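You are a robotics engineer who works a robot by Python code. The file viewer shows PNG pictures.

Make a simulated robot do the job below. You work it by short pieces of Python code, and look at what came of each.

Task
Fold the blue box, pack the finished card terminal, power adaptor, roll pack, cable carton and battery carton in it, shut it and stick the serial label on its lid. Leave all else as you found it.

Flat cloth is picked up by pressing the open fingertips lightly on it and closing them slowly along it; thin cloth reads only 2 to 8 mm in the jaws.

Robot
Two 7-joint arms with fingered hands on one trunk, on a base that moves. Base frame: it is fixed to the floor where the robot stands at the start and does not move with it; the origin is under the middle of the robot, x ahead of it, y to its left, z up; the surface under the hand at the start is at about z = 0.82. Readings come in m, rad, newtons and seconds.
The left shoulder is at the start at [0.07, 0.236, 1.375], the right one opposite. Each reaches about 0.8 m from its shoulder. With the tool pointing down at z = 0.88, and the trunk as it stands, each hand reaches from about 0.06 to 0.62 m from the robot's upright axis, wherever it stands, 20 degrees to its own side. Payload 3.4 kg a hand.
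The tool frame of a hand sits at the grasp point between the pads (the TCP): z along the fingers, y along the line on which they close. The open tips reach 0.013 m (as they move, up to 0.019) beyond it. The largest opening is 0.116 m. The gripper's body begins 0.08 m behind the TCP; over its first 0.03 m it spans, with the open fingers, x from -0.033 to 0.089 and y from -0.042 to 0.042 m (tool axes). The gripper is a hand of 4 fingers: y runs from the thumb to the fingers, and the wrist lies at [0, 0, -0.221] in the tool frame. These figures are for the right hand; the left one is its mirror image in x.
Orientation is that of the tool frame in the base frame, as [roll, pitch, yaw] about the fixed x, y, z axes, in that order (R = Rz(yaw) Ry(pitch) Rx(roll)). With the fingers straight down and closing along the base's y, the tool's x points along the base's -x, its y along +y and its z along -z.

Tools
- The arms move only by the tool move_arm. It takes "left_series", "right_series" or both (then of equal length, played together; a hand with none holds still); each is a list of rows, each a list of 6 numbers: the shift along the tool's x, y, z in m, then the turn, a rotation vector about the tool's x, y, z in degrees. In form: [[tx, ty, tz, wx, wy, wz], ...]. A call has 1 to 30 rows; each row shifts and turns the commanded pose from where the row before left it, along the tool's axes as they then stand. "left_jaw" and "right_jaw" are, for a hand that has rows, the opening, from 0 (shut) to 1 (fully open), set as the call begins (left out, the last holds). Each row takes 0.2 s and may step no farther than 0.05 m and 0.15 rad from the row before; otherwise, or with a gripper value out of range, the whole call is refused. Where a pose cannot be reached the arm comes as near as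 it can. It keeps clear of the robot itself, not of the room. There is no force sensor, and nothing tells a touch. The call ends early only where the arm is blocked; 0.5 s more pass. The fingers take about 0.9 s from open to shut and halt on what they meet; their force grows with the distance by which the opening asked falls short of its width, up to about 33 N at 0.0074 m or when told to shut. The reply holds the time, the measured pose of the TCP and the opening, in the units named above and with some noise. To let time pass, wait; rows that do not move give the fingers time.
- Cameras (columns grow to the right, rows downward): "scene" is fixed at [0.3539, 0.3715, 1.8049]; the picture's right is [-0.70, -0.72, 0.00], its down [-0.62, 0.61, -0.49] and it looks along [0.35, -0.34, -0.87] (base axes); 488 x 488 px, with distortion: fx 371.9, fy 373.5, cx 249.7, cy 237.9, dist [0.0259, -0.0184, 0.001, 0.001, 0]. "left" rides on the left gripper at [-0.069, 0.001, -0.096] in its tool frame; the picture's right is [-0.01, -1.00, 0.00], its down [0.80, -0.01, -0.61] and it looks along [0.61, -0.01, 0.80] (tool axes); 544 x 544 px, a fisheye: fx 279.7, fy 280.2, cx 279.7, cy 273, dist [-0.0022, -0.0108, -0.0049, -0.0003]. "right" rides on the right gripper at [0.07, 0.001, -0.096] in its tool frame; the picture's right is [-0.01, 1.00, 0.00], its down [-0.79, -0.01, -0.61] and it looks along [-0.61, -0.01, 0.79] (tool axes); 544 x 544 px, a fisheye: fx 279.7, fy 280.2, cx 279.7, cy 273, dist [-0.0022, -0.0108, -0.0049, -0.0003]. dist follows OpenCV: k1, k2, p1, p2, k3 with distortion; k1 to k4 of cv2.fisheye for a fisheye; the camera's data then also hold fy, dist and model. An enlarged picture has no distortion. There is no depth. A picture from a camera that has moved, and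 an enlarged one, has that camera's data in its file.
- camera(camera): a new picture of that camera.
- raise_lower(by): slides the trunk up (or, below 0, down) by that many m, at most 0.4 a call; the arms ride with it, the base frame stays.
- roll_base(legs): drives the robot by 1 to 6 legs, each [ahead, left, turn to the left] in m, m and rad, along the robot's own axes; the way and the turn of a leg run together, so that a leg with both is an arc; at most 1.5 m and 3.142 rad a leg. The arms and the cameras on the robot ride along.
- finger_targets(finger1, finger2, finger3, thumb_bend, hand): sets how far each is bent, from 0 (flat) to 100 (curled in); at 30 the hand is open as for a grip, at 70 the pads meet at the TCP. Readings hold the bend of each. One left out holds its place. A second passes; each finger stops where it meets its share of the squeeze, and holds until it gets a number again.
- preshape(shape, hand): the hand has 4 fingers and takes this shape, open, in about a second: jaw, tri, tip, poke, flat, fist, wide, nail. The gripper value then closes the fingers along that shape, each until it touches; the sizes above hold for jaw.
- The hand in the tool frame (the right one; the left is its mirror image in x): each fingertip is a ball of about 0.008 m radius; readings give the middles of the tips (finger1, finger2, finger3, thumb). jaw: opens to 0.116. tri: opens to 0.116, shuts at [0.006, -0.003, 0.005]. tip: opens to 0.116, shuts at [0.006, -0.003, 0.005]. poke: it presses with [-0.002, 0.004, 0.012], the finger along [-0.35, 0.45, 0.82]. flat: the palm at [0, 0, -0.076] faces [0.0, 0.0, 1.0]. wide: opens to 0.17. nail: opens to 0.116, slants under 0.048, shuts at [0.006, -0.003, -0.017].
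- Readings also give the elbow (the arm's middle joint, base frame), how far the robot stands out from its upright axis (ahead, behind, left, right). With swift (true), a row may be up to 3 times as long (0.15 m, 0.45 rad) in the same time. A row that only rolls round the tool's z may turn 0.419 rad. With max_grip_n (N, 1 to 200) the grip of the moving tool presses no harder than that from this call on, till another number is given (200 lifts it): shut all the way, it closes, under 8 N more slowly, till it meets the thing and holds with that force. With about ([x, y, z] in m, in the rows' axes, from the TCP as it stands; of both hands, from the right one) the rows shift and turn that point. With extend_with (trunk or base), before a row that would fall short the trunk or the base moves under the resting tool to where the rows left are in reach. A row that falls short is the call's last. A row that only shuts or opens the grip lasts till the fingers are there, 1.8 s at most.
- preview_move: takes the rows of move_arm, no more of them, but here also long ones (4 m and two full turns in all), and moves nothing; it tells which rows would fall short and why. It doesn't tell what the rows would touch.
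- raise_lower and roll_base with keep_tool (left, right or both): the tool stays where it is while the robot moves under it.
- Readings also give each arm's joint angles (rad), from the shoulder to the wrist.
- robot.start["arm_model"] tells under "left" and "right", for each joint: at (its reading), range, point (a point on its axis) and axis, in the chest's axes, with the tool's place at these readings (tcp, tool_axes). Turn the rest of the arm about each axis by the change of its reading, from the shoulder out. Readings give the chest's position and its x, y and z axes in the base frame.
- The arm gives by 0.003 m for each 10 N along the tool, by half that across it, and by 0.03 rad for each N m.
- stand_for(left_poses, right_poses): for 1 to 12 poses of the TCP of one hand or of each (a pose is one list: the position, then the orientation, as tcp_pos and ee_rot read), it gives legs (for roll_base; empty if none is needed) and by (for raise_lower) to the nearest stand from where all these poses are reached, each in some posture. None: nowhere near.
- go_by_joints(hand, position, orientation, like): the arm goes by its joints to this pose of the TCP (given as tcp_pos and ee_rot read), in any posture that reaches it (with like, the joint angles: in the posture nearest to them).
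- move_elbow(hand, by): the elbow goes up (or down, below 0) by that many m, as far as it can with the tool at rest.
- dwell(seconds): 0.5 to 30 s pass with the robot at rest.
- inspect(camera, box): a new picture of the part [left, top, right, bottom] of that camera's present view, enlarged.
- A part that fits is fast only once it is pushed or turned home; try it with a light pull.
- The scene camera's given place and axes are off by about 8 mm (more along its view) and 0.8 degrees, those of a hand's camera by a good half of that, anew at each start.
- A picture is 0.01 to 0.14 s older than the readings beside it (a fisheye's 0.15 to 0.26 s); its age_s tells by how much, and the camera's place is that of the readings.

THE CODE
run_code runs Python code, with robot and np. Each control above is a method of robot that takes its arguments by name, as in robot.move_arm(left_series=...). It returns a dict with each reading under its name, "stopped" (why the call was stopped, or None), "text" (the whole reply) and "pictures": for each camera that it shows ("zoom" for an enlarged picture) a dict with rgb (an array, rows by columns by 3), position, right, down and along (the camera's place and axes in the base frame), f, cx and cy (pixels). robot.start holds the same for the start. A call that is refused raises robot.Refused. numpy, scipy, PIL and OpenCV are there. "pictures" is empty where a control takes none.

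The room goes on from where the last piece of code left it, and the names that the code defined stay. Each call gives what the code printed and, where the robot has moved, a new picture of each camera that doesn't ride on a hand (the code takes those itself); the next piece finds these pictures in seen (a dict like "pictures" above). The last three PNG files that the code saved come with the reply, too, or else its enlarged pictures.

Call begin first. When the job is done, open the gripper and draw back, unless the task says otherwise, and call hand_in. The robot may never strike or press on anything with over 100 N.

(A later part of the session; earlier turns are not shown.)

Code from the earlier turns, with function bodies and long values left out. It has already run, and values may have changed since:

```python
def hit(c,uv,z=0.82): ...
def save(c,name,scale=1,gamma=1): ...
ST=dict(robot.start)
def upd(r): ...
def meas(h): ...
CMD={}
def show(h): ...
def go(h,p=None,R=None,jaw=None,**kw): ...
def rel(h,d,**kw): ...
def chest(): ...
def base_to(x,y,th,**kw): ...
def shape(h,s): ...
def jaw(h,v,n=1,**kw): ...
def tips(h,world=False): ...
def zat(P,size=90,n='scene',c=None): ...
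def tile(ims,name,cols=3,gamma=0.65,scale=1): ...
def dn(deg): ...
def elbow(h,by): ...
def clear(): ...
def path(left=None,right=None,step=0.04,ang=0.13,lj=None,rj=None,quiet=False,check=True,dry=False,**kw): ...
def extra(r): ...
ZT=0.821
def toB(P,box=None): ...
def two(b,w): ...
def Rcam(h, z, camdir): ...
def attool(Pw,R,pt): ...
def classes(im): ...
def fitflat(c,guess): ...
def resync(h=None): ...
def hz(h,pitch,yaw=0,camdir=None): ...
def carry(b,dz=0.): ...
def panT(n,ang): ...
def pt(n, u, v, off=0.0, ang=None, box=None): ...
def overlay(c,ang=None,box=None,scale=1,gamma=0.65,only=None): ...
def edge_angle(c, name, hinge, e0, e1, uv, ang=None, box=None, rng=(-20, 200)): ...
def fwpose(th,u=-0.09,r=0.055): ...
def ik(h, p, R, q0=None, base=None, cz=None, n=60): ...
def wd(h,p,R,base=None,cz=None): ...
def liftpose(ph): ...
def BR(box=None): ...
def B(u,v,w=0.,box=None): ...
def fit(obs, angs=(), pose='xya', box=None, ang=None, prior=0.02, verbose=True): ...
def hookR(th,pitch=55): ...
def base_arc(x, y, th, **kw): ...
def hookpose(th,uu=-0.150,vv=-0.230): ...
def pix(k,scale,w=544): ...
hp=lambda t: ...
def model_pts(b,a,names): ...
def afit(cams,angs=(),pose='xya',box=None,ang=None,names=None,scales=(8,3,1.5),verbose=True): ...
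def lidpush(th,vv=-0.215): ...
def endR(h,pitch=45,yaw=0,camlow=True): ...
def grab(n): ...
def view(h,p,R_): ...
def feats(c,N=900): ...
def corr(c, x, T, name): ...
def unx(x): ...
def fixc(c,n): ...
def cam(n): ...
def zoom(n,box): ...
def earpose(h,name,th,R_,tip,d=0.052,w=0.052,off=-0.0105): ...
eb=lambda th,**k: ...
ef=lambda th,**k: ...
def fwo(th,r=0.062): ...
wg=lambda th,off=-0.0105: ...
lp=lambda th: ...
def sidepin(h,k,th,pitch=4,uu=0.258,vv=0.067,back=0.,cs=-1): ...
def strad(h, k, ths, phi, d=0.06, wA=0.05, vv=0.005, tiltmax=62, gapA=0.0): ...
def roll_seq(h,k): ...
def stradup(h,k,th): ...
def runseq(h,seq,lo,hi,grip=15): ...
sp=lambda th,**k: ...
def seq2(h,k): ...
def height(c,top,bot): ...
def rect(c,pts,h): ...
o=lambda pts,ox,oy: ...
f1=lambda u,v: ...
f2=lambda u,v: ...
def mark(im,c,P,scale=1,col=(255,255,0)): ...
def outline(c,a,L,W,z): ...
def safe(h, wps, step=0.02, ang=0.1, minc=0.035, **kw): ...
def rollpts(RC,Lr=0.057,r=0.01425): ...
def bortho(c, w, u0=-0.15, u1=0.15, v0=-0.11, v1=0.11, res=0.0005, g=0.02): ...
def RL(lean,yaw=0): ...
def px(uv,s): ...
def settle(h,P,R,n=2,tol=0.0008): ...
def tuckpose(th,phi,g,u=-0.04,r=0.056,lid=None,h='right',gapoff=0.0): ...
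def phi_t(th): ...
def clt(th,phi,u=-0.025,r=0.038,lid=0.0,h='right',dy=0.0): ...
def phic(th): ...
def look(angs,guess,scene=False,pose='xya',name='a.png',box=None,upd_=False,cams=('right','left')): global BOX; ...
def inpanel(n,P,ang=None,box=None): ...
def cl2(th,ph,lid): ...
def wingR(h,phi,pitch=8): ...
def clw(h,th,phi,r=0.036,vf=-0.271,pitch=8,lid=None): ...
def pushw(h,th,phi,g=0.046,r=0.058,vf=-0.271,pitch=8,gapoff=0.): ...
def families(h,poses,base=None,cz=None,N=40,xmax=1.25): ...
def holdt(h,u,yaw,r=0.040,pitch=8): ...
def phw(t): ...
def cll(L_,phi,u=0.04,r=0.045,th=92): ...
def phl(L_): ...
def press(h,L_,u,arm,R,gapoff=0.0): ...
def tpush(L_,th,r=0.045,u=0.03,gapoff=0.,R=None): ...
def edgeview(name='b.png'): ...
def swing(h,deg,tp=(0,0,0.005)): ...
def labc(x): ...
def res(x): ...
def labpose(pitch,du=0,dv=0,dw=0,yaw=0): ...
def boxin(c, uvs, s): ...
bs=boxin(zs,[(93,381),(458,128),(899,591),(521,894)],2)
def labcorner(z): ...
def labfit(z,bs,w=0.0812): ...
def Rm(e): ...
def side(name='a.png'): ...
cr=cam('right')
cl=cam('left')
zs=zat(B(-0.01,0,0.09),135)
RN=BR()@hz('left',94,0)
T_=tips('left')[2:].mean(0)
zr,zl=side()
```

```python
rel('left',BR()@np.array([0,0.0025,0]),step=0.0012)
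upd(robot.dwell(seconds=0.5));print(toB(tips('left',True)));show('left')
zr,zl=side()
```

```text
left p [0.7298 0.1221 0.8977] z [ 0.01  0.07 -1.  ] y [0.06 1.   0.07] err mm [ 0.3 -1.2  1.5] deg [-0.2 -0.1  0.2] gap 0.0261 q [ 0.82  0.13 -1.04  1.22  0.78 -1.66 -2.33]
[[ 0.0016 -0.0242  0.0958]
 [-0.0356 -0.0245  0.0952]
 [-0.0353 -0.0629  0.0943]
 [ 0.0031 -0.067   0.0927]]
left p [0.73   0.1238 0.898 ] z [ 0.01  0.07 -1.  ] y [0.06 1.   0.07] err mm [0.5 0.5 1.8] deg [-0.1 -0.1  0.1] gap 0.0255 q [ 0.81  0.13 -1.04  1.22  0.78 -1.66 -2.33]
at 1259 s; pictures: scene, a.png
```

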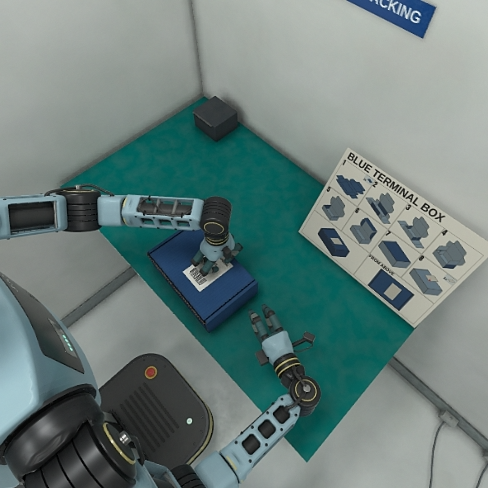

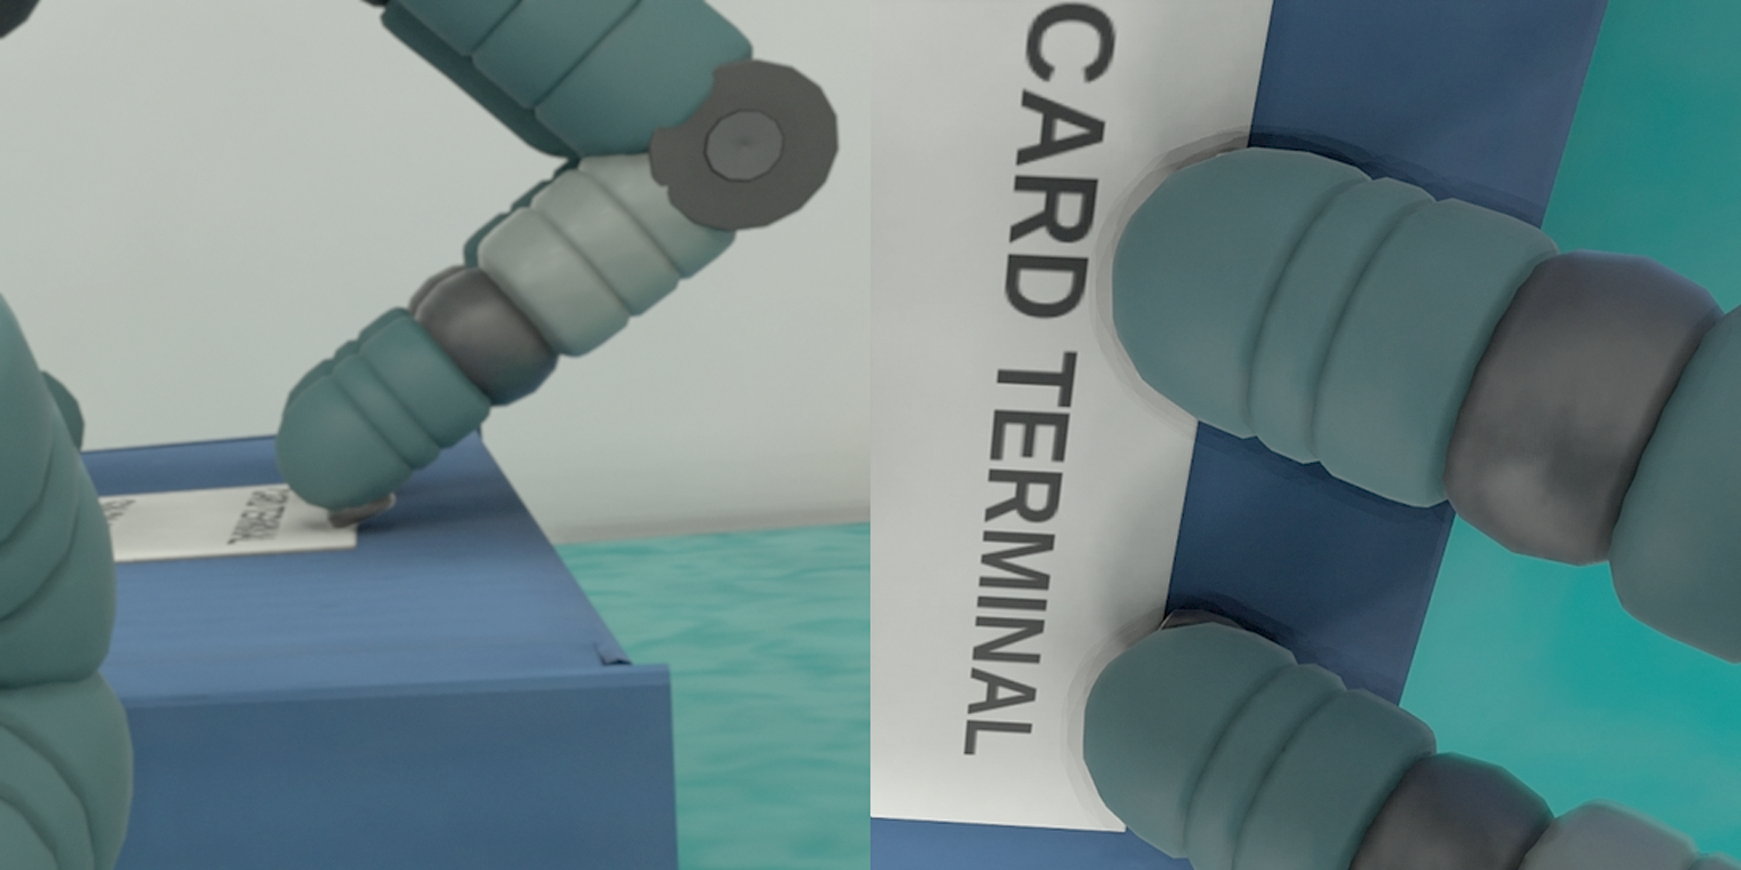

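```python
rel('left',[0,0,0.045],step=0.008)
shape('left','jaw');jaw('left',0.0,1,max_grip_n=200);jaw('left',0.0,2)
RN=BR()@hz('left',90,0);T_=tips('left').mean(0);print(T_)
ims=[]
for v_,dp in ((-0.009,0.0050),(-0.048,0.0035),(0.030,0.0055)):
    go('left',attool(B(-0.017,v_,0.105),RN,T_),RN,step=0.015,quiet=True)
    go('left',attool(B(-0.017,v_,0.094),RN,T_),RN,step=0.005,quiet=True)
    go('left',attool(B(-0.017,v_,0.0918-dp),RN,T_),RN,step=0.0015,quiet=True)
    es=[]
    for k in range(3): upd(robot.dwell(seconds=0.5));es.append(meas('left')[0][2]-CMD['left'][0][2])
    print(v_,'give mm',np.round(np.array(es)*1e3,1),toB(tips('left',True))[:,2])
    ims.append(np.rot90(zat(B(-0.017,0.0,0.088),200,'right',cam('right'))['rgb'],-1))
    go('left',attool(B(-0.017,v_,0.105),RN,T_),RN,step=0.004,quiet=True)
tile(ims,'a.png',3,0.6,1.1)
```

```text
left p [0.7297 0.1231 0.9429] z [ 0.01  0.07 -1.  ] y [0.06 1.   0.07] err mm [ 0.2 -0.2  1.7] deg [-0.1 -0.1  0.1] gap 0.0262 q [ 0.86  0.15 -1.01  1.32  0.82 -1.77 -2.29]
[0.0007 0.001  0.0034]
-0.009 give mm [3.1 3.1 3.1] [0.0891 0.0889 0.0902 0.0914]
-0.048 give mm [3.4 3.4 3.4] [0.0908 0.0908 0.0921 0.0931]
0.03 give mm [2.5 2.5 2.5] [0.0879 0.0879 0.0892 0.0902]
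at 1286 s; pictures: scene, a.png
```

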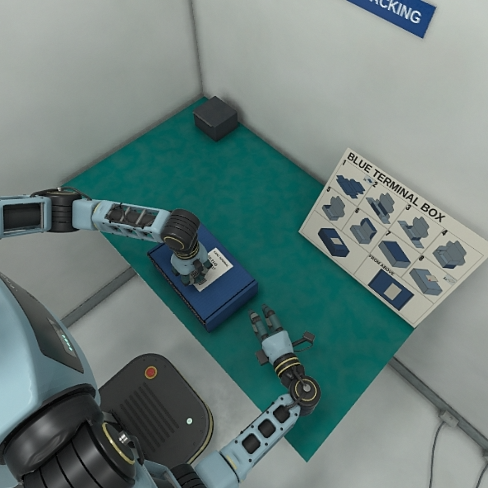

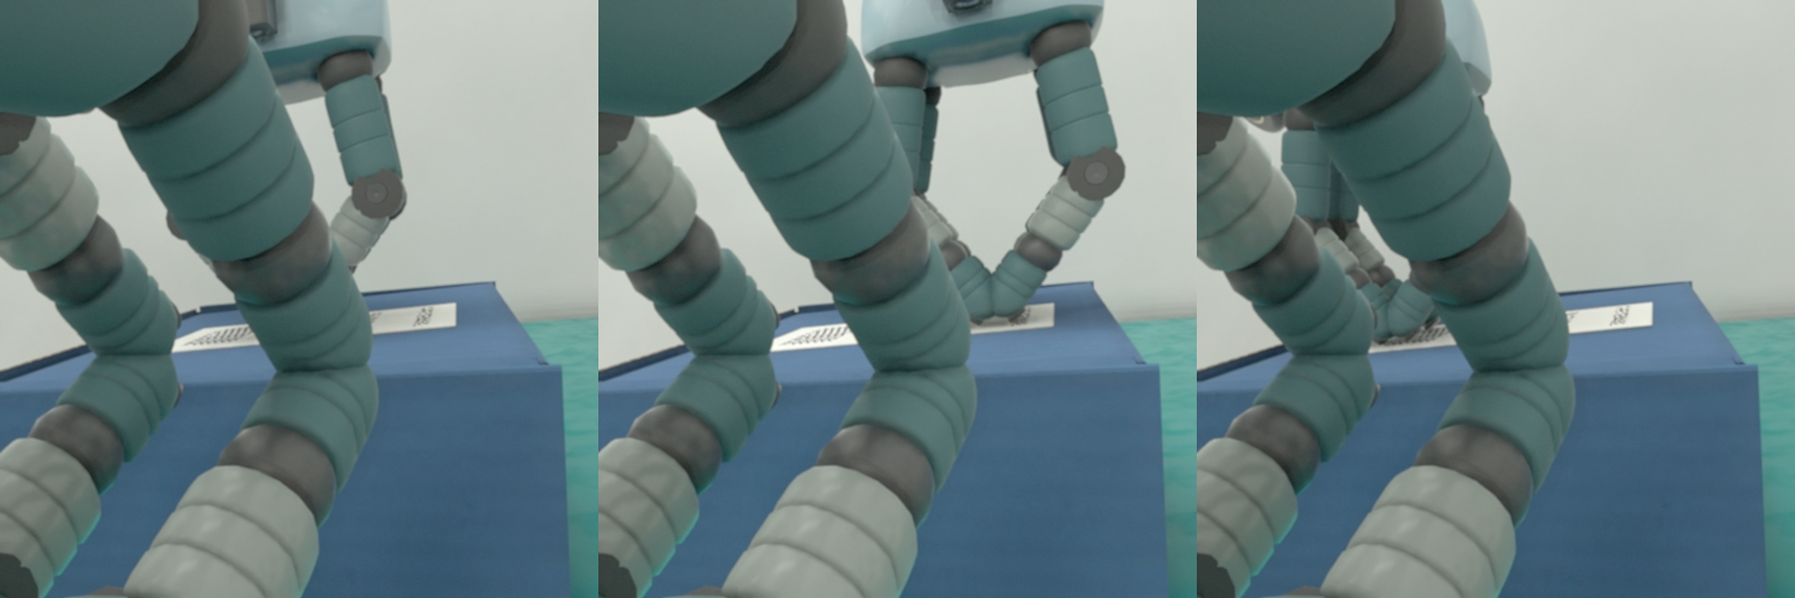

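```python
path(left=[(B(-0.017,0.0,0.17),RN)],step=0.02,lj=1.0)
cl=cam('left')
p_,R_=CMD['right'];path(right=[(p_+[-0.06,0.0,0.03],R_)],step=0.02,rj=1.0)
path(left=[(B(0.12,-0.01,0.19),BR()@hz('left',80,0)),(B(0.27,-0.02,0.19),BR()@hz('left',70,0))],step=0.03)
upd(robot.dwell(seconds=3))
zs=zat(B(-0.01,0,0.09),135);save(zs['rgb'],'b.png',2,0.7)
cr=cam('right');zr=zat(B(0,0,0.06),220,'right',cr)
tile([cl,np.rot90(zr['rgb'],-1)],'a.png',2,0.6,1.5)
```

```text
left p [0.7322 0.1669 0.9895] z [-0.  0. -1.] y [0.06 1.   0.  ] err mm [-0.3 -1.3 -1.5] deg [0.1 0.1 0.1] gap 0.115 q [ 0.89  0.3  -1.09  1.69  0.93 -1.84 -2.06]
right p [0.4864 0.1461 0.9495] z [ 0.93 -0.33 -0.18] y [-0.17  0.06 -0.98] err mm [-1.6  0.6  0.2] deg [ 0.   0.1 -0.1] gap 0.1159 q [-0.03  0.44  0.11  1.39 -1.28  1.38 -1.69]
left p [1.0207 0.1322 1.0089] z [-0.02 -0.34 -0.94] y [ 0.06  0.94 -0.34] err mm [ 2.9  1.2 -2.1] deg [ 0.1 -0.  -0.1] gap 0.115 q [ 0.66  1.3  -0.87  2.07  1.08 -1.23 -2.47]
at 1296 s; pictures: scene, b.png, a.png
```

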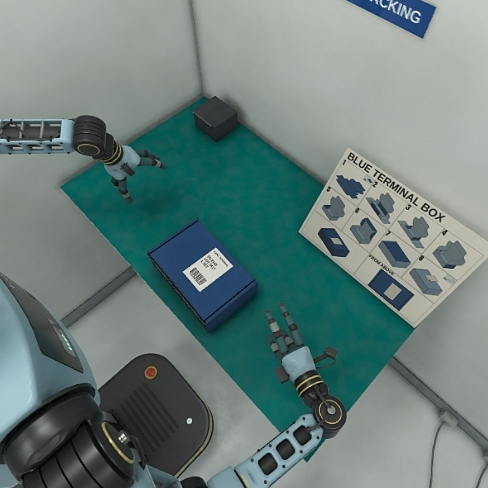

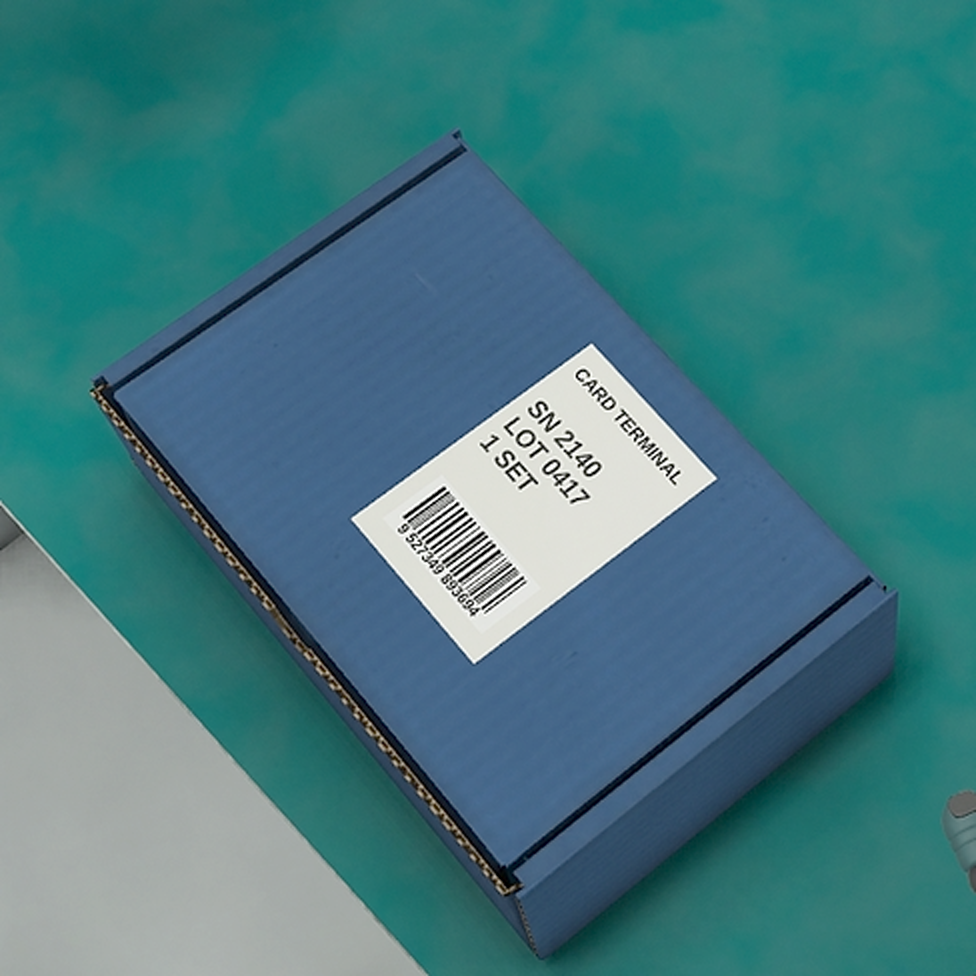

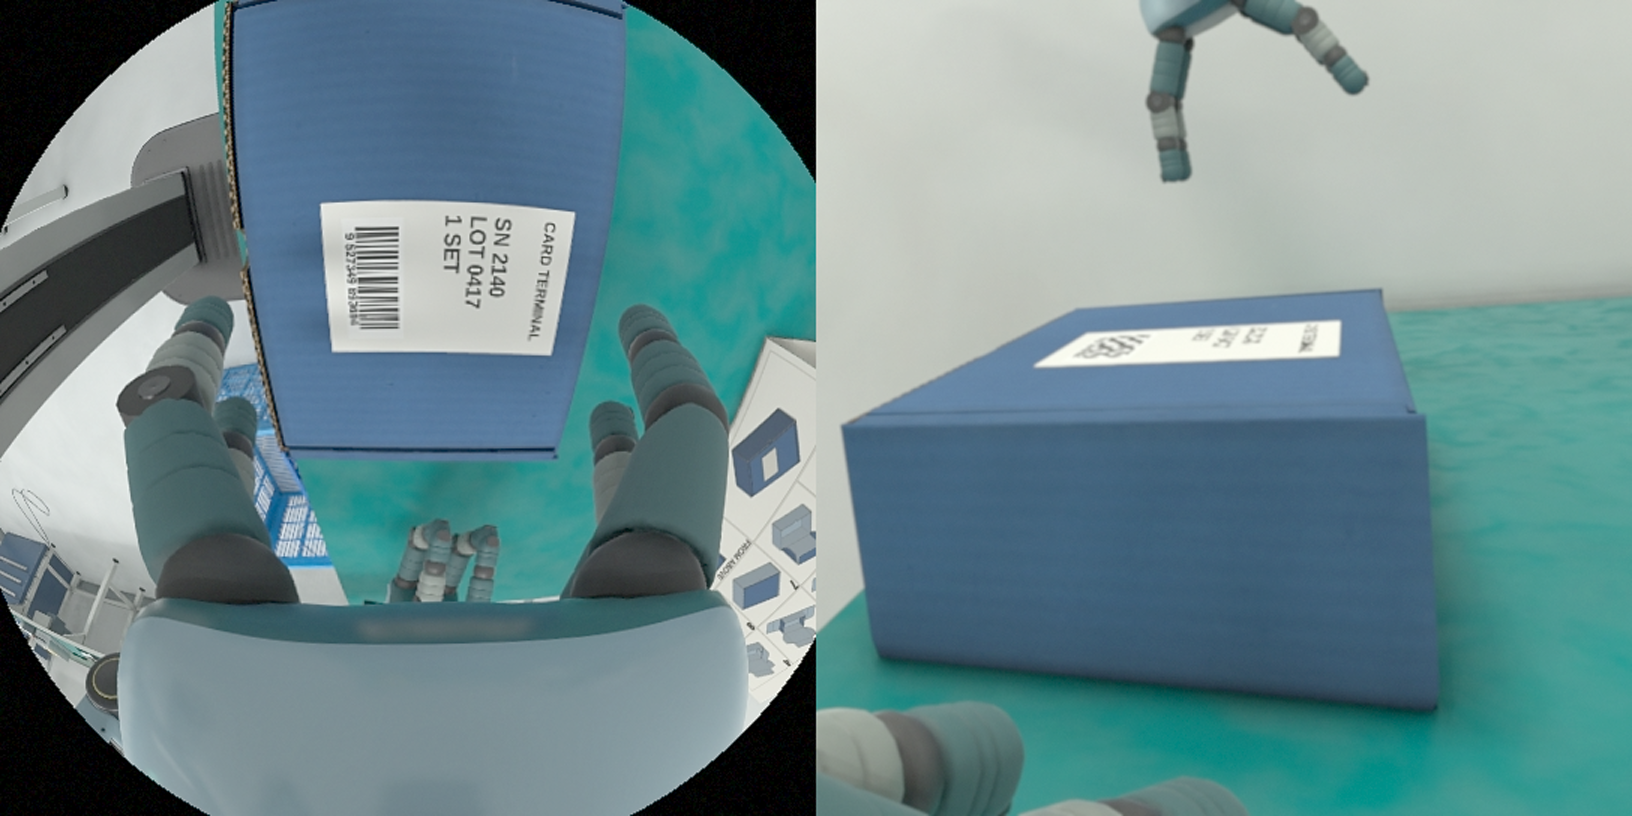

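```python
p_,R_=CMD['right'];path(right=[(p_+[-0.03,0.02,0.07],R_)],step=0.03)
base_to(0.68,0.80,ST['robot x, y, heading'][2])
upd(robot.dwell(seconds=10))
zs=zat(B(-0.01,0,0.09),135);labfit(zs,bs)
cs=cam('scene')
tile([robot.start['pictures']['scene']['rgb'],cs['rgb'],zs['rgb']],'a.png',3,0.8,1.3)
show('left');show('right')
```

```text
right p [0.4565 0.1686 1.0179] z [ 0.93 -0.33 -0.18] y [-0.17  0.06 -0.98] err mm [-1.5  3.1 -1.4] deg [ 0.1  0.2 -0. ] gap 0.1159 q [-0.15  0.54  0.24  1.63 -1.19  1.41 -1.52]
base [0.6789, 0.8022, -1.573] stopped None out [0.544, 0.263, 0.565, 0.501]
label centre u,v mm -16.8 -9.1 size 75.7 113.4 turn -0.4
left p [0.997  0.3296 1.0098] z [-0.02 -0.34 -0.94] y [ 0.06  0.94 -0.34] err mm [ 0.1 -2.  -0.2] deg [ 0.2 -0.1 -0.1] gap 0.115 q [ 0.66  1.3  -0.87  2.07  1.08 -1.23 -2.47]
right p [0.4357 0.3673 1.0174] z [ 0.93 -0.33 -0.18] y [-0.17  0.06 -0.98] err mm [ 0.7 -1.3 -1.8] deg [ 0.1  0.1 -0. ] gap 0.1159 q [-0.15  0.54  0.24  1.63 -1.19  1.41 -1.52]
at 1310 s; pictures: scene, a.png
```

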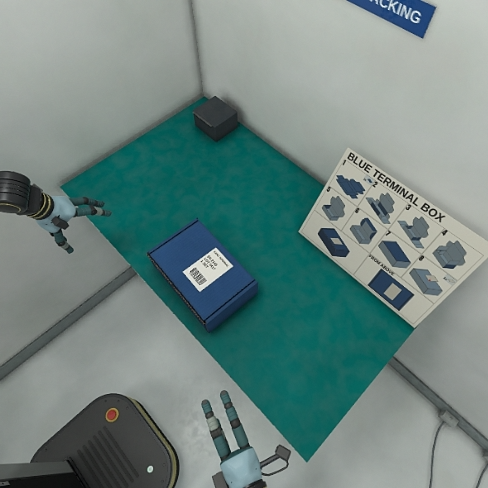

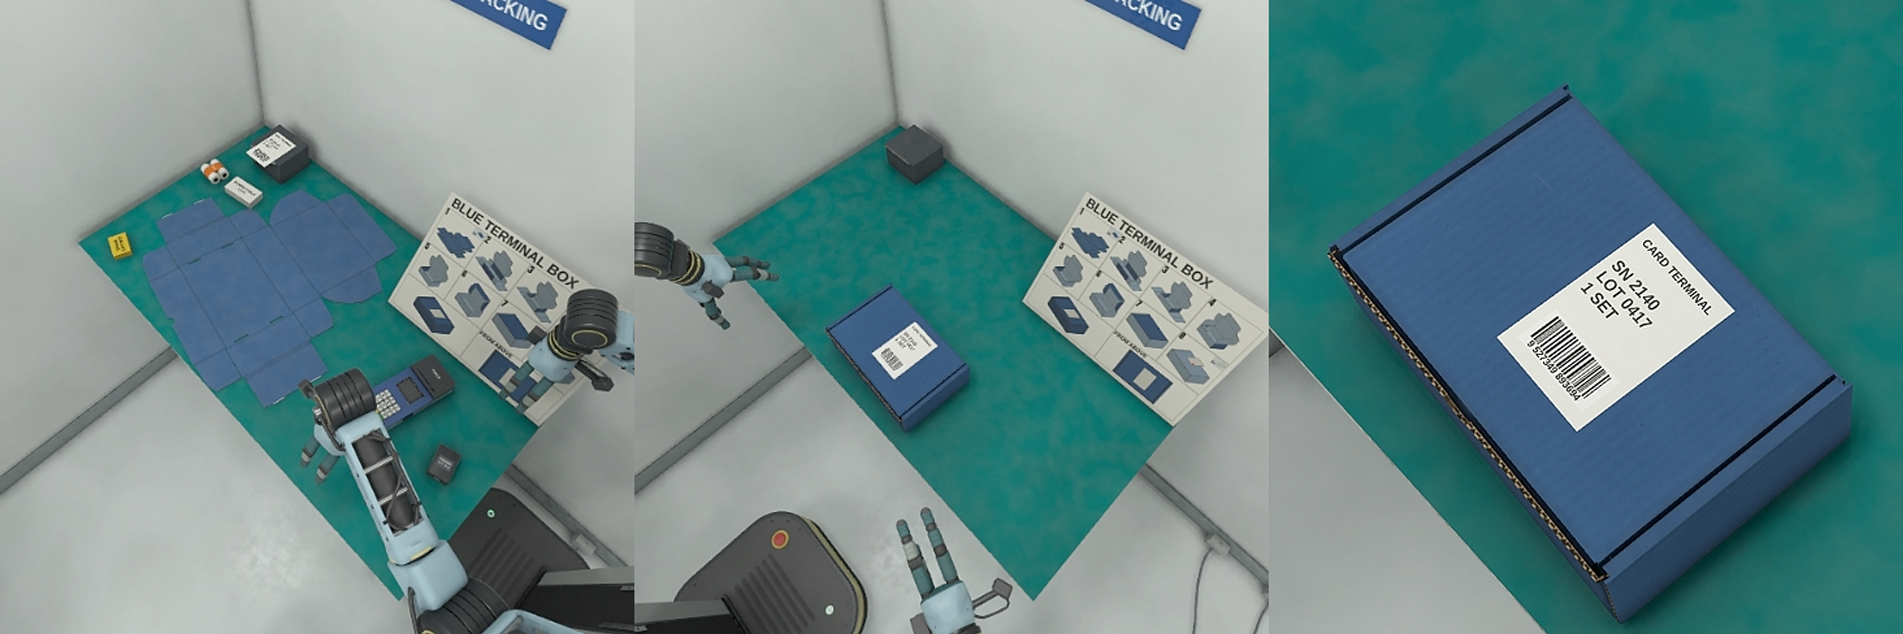

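Request:
hand_in()

```text
Handed in.
```

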